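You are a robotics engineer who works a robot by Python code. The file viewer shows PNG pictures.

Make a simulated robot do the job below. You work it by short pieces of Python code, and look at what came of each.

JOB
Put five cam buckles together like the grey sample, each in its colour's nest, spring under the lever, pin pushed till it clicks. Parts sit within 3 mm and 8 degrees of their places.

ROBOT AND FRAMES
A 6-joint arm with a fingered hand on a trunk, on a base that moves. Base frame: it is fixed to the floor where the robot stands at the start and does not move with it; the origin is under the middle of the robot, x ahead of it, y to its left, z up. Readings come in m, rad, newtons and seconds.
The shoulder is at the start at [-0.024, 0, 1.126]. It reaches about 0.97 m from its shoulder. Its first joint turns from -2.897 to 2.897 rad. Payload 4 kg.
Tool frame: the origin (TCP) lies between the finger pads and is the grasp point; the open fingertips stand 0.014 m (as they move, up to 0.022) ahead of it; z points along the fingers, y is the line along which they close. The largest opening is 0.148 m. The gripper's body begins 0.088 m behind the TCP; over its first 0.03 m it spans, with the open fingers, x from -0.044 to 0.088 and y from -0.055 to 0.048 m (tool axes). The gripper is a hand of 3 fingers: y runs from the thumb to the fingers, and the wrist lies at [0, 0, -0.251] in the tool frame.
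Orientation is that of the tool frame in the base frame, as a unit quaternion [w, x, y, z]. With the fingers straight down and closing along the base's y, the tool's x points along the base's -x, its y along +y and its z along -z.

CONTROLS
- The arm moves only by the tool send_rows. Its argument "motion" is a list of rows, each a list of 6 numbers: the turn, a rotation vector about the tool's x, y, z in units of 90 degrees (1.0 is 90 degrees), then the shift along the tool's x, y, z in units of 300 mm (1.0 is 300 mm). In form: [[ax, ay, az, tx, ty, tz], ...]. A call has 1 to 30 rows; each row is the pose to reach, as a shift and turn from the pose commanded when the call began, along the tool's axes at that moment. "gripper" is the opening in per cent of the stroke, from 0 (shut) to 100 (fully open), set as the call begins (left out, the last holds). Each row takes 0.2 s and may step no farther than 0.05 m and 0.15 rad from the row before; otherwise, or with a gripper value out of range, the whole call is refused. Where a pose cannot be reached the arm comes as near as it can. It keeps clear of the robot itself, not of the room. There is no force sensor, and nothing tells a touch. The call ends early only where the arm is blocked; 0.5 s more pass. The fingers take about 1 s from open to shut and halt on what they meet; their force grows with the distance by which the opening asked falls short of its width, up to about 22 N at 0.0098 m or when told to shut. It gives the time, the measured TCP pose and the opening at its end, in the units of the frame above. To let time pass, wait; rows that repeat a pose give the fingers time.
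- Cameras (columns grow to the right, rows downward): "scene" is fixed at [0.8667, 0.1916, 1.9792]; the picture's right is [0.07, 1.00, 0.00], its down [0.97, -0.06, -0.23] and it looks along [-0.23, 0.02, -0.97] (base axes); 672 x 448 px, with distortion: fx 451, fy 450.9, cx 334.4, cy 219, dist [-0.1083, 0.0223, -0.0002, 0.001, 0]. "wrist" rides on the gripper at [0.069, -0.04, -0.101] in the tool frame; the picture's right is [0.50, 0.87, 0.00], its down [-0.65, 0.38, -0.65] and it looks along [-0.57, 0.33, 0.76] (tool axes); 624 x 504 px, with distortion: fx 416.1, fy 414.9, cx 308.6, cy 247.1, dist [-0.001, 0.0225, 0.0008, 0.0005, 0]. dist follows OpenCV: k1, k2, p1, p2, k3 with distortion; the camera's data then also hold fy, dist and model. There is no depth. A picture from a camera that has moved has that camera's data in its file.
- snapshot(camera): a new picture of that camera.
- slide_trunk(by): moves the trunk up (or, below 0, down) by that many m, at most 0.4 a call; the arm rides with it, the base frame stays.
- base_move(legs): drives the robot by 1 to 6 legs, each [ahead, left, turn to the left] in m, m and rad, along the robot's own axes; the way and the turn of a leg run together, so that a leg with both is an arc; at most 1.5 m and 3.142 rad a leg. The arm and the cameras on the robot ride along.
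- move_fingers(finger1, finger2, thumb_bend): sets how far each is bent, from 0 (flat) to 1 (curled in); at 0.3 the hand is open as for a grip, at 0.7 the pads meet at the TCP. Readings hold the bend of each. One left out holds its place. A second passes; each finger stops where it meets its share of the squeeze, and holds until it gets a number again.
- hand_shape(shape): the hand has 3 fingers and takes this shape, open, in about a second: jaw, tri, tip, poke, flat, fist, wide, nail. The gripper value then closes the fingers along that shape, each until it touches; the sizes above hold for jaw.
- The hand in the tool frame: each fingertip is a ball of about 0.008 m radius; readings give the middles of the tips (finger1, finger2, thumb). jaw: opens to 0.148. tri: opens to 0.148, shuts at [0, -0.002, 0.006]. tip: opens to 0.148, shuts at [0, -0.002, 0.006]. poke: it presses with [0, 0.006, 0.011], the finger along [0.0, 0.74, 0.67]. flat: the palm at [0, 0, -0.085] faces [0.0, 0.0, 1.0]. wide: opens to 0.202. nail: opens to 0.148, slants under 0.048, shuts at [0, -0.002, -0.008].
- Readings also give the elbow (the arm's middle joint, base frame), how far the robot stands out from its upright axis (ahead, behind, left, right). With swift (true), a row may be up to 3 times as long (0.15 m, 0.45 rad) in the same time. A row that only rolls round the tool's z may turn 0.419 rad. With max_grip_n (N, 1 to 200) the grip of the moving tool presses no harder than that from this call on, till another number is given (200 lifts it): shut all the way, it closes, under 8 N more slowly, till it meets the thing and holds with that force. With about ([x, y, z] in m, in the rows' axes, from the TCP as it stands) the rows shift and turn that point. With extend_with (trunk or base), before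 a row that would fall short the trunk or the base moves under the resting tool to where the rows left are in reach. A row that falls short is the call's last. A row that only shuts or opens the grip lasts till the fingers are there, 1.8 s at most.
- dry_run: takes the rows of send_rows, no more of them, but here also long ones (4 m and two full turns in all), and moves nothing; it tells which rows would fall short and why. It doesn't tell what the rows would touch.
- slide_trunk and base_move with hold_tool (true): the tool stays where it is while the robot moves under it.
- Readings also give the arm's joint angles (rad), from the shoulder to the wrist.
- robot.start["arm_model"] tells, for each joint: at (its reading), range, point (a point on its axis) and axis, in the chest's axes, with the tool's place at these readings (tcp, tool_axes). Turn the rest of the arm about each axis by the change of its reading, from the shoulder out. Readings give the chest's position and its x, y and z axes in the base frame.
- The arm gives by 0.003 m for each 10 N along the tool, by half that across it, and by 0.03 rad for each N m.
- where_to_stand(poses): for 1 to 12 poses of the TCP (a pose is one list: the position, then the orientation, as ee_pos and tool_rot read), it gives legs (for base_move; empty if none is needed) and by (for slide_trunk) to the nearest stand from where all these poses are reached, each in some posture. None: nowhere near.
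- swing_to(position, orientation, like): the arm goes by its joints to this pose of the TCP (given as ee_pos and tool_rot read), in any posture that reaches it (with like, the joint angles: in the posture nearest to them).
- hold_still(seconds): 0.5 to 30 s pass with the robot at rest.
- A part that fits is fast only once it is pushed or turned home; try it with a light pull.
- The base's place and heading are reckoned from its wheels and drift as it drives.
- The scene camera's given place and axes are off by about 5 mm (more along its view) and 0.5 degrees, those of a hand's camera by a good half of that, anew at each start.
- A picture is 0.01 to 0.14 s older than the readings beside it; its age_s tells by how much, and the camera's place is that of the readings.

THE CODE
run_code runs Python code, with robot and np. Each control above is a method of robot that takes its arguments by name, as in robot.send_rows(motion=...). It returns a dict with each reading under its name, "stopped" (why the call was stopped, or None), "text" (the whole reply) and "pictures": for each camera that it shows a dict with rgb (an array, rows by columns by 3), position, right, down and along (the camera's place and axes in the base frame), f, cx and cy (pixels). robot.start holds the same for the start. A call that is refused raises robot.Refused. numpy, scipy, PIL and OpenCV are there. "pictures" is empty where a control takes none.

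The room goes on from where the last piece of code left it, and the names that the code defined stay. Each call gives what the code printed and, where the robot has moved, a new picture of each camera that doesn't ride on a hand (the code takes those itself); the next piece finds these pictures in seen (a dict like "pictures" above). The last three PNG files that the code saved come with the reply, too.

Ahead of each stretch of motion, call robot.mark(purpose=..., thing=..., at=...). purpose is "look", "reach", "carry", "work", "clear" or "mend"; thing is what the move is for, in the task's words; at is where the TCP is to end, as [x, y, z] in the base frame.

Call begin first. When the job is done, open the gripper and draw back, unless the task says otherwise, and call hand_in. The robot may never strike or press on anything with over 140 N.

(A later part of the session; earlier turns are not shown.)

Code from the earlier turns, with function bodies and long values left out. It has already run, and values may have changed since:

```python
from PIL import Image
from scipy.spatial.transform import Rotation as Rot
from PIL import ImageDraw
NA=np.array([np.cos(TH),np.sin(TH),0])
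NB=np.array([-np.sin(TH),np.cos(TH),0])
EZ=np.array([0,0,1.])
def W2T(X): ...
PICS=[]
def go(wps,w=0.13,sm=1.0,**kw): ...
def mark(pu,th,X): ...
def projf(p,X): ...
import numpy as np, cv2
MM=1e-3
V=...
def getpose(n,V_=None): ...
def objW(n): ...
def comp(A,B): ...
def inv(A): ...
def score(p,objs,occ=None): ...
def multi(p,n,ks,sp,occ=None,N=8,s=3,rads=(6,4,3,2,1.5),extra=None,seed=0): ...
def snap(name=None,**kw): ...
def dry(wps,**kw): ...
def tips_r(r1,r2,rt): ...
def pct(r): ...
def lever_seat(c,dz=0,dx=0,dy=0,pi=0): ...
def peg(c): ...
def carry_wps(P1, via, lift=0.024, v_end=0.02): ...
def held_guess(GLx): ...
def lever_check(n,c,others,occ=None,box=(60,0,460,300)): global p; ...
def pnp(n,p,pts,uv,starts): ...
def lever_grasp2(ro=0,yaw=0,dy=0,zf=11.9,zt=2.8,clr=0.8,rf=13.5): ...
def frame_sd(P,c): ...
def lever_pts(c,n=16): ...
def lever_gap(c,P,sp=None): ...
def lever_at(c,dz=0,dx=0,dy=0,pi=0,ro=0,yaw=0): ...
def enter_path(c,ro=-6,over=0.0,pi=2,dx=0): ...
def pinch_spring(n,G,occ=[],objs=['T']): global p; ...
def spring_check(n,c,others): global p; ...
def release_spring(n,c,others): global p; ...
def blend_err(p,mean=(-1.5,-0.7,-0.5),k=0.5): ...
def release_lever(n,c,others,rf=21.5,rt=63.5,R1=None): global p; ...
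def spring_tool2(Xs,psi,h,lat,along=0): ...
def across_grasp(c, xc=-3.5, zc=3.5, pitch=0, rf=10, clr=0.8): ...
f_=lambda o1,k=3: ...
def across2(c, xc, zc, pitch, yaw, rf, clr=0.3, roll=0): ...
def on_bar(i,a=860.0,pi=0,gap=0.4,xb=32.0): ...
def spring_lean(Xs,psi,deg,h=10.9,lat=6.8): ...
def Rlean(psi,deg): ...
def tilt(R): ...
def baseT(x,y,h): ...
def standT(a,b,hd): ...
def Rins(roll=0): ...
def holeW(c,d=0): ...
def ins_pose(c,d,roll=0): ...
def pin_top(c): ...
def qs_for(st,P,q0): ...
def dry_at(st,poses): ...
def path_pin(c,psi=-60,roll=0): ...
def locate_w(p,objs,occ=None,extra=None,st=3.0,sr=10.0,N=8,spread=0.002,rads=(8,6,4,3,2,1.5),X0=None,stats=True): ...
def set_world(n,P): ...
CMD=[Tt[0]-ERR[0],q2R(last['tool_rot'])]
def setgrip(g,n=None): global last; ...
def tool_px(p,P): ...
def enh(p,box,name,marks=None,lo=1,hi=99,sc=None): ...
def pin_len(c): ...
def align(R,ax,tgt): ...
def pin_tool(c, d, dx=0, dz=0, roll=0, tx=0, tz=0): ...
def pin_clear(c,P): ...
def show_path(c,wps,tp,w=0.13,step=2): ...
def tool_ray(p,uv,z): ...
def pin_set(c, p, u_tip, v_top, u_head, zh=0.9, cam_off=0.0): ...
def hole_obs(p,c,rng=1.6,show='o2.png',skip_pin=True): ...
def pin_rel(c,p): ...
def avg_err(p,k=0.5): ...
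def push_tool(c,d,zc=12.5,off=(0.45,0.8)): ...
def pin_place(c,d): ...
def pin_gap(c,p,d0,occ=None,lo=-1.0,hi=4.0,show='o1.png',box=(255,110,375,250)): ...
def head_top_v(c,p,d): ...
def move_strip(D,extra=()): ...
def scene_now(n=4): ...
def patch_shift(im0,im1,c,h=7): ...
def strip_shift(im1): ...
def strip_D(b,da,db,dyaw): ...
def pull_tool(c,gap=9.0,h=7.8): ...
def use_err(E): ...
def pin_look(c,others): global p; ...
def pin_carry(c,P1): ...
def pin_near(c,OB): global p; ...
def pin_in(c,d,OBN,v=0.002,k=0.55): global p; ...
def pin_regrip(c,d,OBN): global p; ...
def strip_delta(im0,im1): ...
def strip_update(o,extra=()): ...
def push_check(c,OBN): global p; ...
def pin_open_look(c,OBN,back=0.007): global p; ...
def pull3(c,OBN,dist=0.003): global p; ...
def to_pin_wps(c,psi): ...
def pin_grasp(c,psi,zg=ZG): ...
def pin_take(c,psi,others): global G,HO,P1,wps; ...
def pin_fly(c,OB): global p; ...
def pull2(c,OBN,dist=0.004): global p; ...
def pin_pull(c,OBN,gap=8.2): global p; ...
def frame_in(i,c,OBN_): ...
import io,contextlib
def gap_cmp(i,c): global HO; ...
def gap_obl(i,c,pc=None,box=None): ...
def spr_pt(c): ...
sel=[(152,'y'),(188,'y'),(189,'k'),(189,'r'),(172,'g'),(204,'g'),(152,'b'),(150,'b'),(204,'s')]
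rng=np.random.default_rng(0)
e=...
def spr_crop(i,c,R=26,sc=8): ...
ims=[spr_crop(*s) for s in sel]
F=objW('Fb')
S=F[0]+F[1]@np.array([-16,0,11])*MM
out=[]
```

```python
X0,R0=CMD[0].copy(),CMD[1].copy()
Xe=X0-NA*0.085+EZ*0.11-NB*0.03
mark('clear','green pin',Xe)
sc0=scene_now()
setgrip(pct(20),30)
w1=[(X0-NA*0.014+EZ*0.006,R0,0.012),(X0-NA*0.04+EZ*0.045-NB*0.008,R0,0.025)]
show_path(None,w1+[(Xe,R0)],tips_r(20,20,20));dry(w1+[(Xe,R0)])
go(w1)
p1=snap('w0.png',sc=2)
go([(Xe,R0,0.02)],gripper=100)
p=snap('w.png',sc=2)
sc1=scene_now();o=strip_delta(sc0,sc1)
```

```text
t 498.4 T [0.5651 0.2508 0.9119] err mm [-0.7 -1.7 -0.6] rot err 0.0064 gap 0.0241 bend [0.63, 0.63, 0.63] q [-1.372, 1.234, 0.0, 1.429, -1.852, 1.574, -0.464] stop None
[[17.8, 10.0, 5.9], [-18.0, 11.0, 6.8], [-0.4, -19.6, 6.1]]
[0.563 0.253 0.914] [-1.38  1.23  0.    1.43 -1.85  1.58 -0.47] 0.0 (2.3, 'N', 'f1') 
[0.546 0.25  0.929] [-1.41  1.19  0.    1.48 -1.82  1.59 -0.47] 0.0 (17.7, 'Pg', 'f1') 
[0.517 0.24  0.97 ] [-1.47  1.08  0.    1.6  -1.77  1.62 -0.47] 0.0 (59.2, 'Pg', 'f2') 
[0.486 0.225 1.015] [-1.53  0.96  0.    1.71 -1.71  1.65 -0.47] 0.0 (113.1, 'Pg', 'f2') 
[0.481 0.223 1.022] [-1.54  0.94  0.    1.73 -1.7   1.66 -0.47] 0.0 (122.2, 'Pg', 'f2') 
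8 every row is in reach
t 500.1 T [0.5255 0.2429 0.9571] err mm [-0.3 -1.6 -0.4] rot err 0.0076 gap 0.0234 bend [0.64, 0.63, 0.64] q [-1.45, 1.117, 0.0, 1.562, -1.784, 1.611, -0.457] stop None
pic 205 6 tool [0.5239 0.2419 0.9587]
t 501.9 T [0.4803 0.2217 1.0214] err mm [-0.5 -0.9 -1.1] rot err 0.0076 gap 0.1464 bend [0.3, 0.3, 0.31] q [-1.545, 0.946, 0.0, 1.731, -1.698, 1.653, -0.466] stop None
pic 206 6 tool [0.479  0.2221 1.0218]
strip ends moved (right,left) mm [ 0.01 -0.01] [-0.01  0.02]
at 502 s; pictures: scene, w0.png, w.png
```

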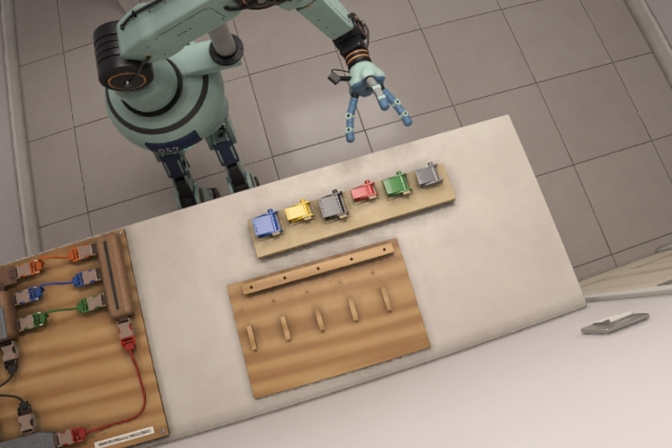

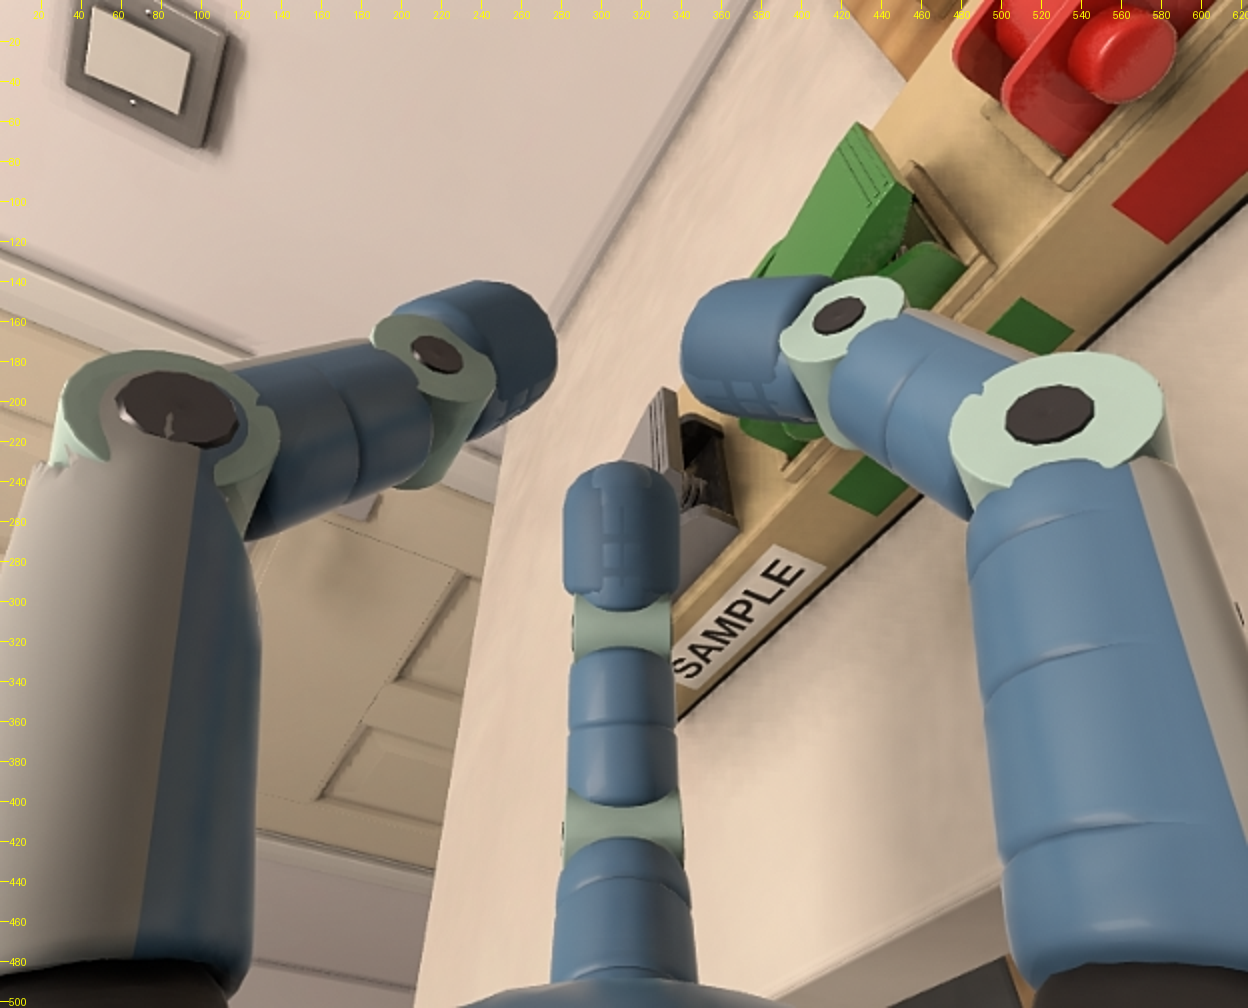

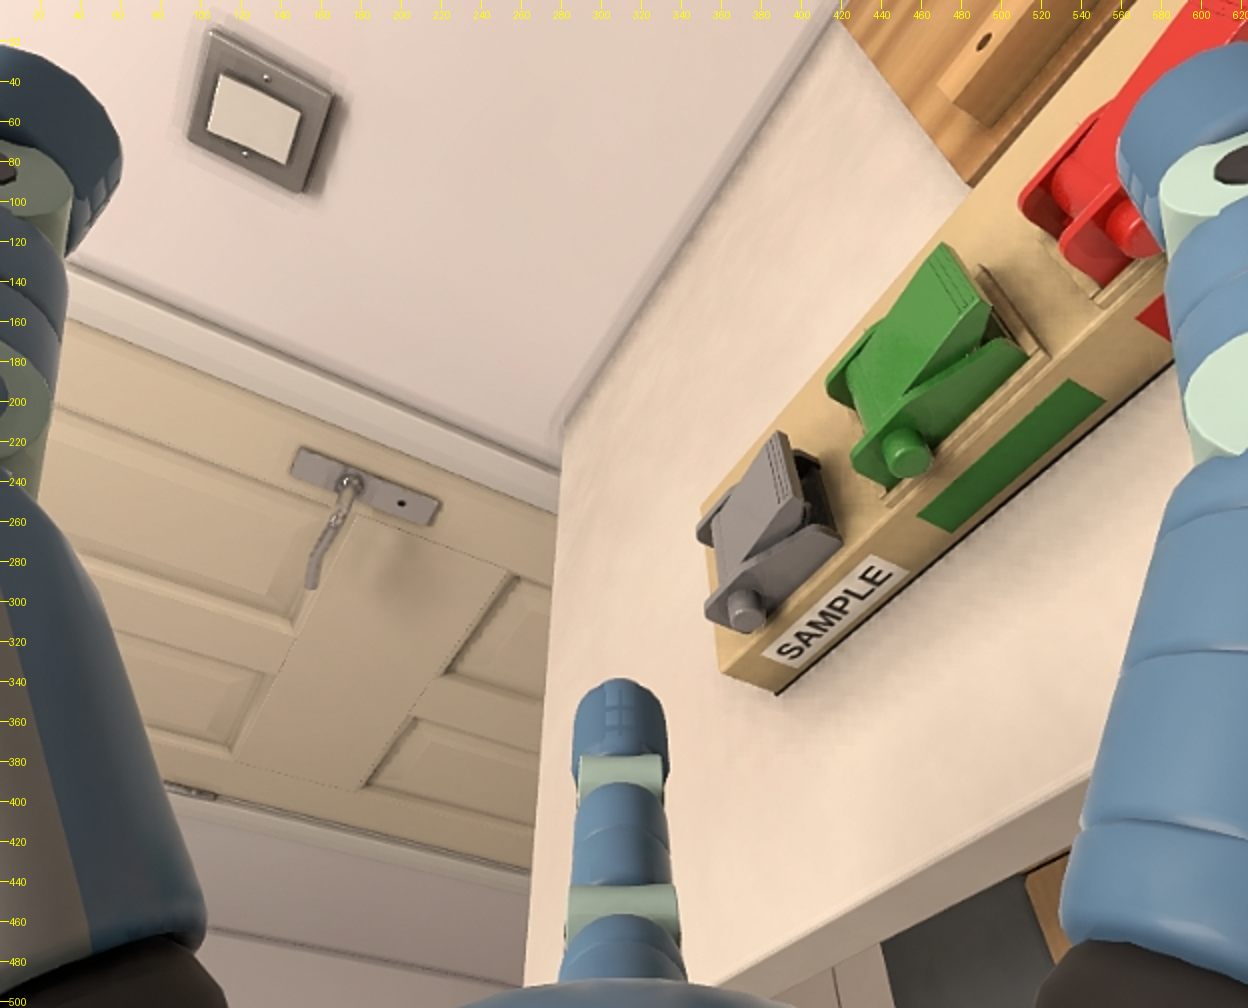

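```python
def lever_rel(i,c):
    q=PICS[i];svV=dict(V);P=['P'+c] if c!='s' else []
    try:
        with contextlib.redirect_stdout(io.StringIO()):
            F0=objW('F'+c)
            multi(q,'F'+c,'aby',[1.5,.4,.4],occ=P+['L'+c,'N'],N=8,s=4,rads=(5,3,2,1.5))
            set_world('L'+c,comp(comp(objW('F'+c),inv(F0)),objW('L'+c)))
            multi(q,'L'+c,'abzyp',[1.0,.5,.5,.5,1.0],occ=P+['F'+c,'N'],N=10,s=2,rads=(4,3,2,1.5))
        D=comp(inv(objW('F'+c)),objW('L'+c));sL=score(q,['L'+c],P+['F'+c,'N'])
        print(c,i,'lever in frame mm',(D[0]/MM).round(1),'deg',Rot.from_matrix(D[1]).as_euler('zyx',degrees=True).round(1),'score %.2f'%sL)
    finally: V.clear();V.update(svV)
for i,c_ in ((206,'s'),(206,'g'),(204,'g'),(189,'y'),(172,'k'),(156,'b'),(139,'r')): lever_rel(i,c_)
now=robot.snapshot(camera='scene')['pictures']['scene']['rgb'];st0=robot.start['pictures']['scene']['rgb']
print('total strip shift since start');strip_delta(st0,now) if False else None
A=np.concatenate([st0[140:420,200:480],now[140:420,200:480]],1)
Image.fromarray(A).resize((A.shape[1]*3,A.shape[0]*3),Image.BICUBIC).save('o1.png')
Image.fromarray(now[150:265,240:465]).resize((225*7,115*7),Image.BICUBIC).save('o2.png')
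Image.fromarray(np.concatenate([st0,now],1)).save('o3.png')
```

```text
s 206 lever in frame mm [12.2  0.2 13.4] deg [ 0.3 -0.6  0. ] score 0.79
g 206 lever in frame mm [12.7  0.1 13.4] deg [-0.1 -0.8 -0.3] score 0.74
g 204 lever in frame mm [12.4  0.6 13.2] deg [-0.1 -0.1 -0.3] score 0.70
y 189 lever in frame mm [13.   2.2 13.2] deg [ 0.8  0.2 -0.1] score 0.67
k 172 lever in frame mm [13.4  1.9 13.1] deg [ 1.8 -1.1  1.4] score 0.52
b 156 lever in frame mm [12.3  0.  13.1] deg [-0.1 -0.7 -0. ] score 0.64
r 139 lever in frame mm [11.5  2.7 13.9] deg [-1.   0.   0.1] score 0.65
total strip shift since start
at 502 s; pictures: o1.png, o2.png, o3.png
```

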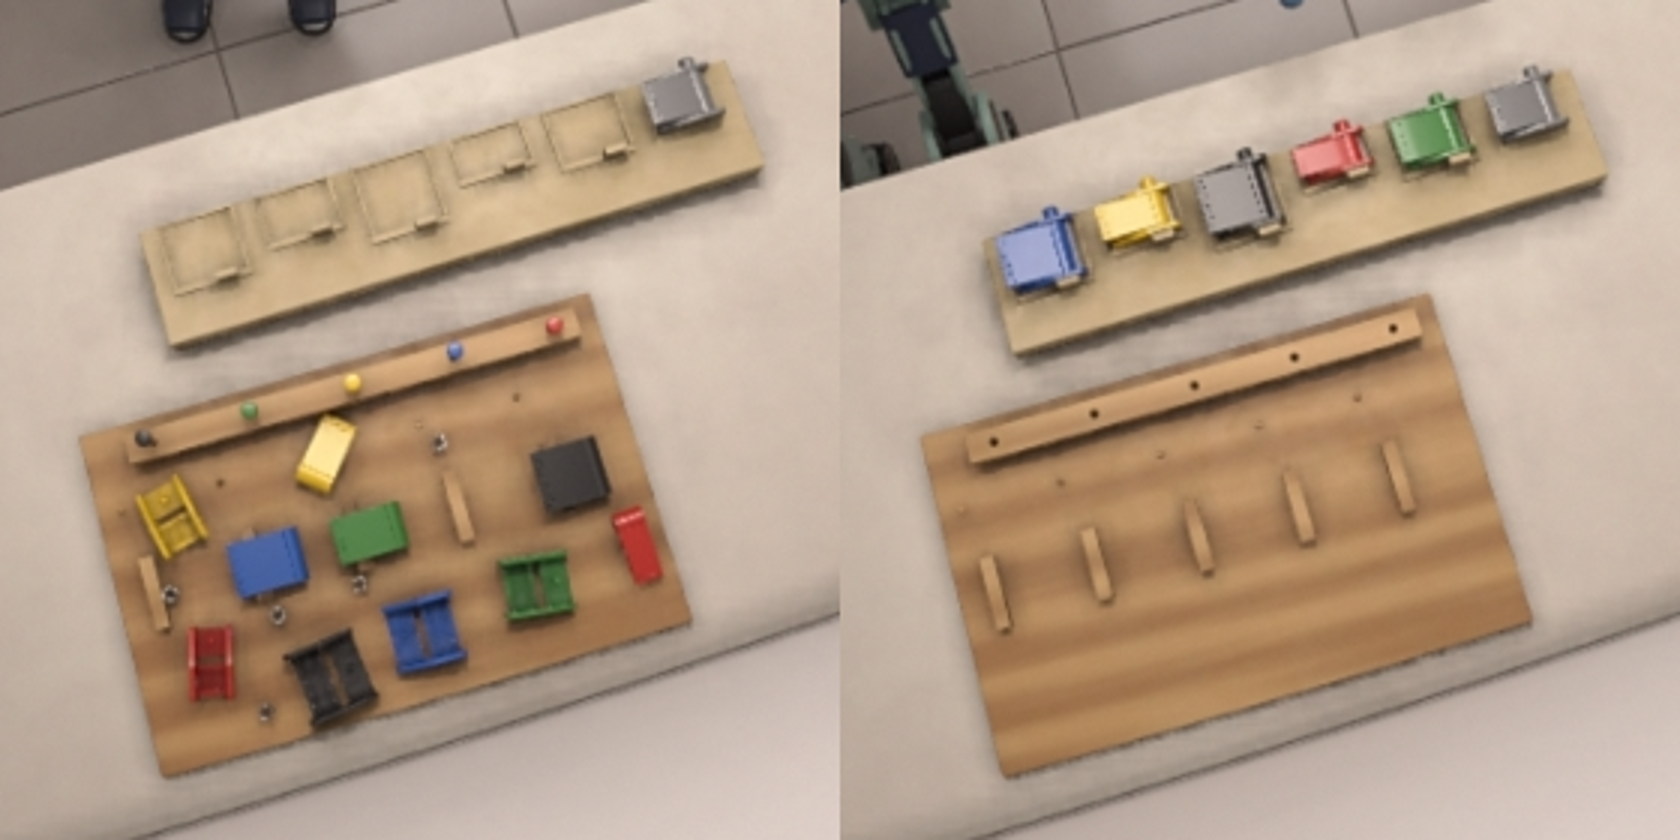

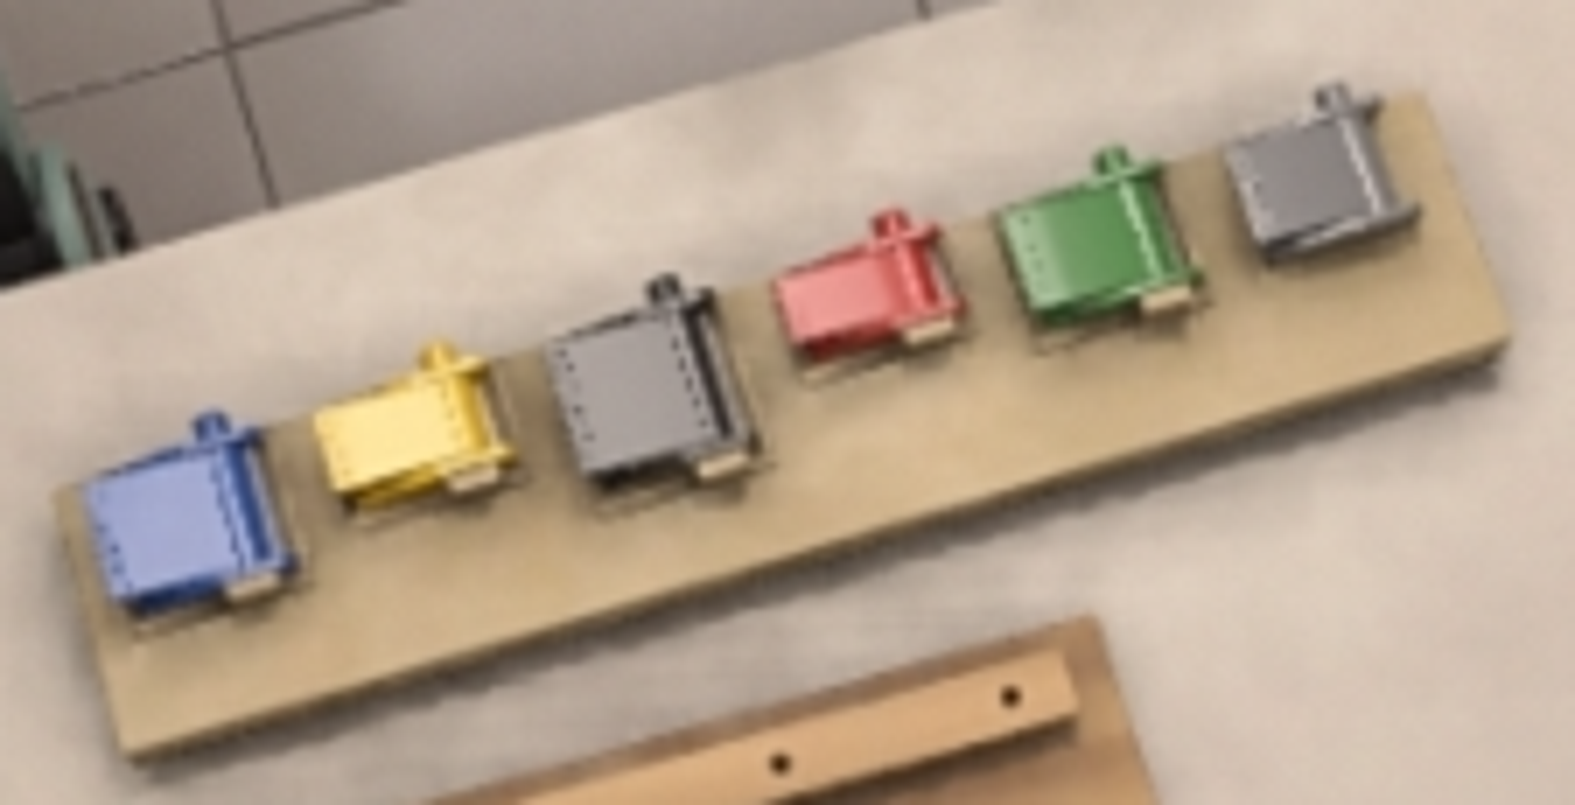

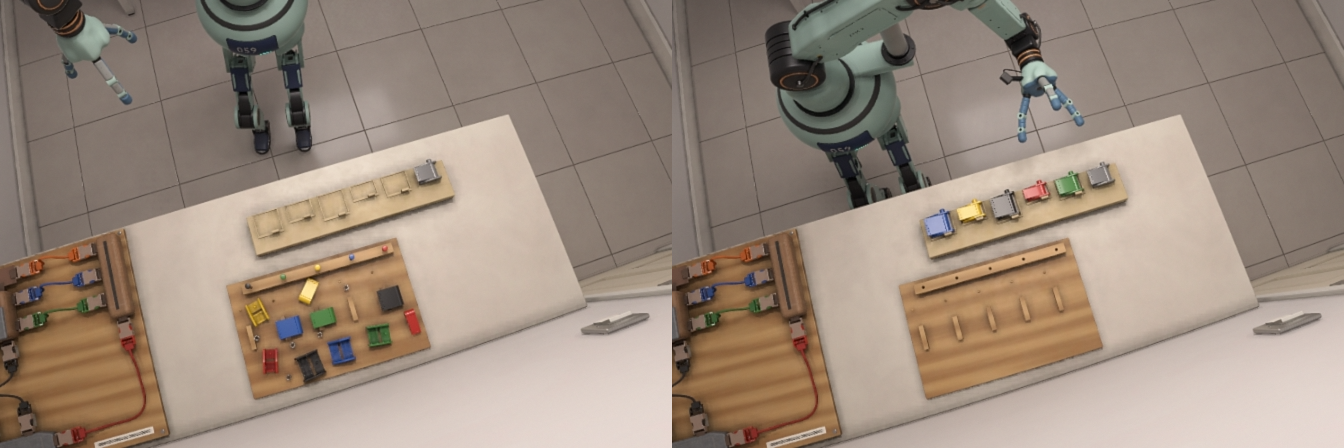

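Request:
hand_in()

```text
Handed in.
```

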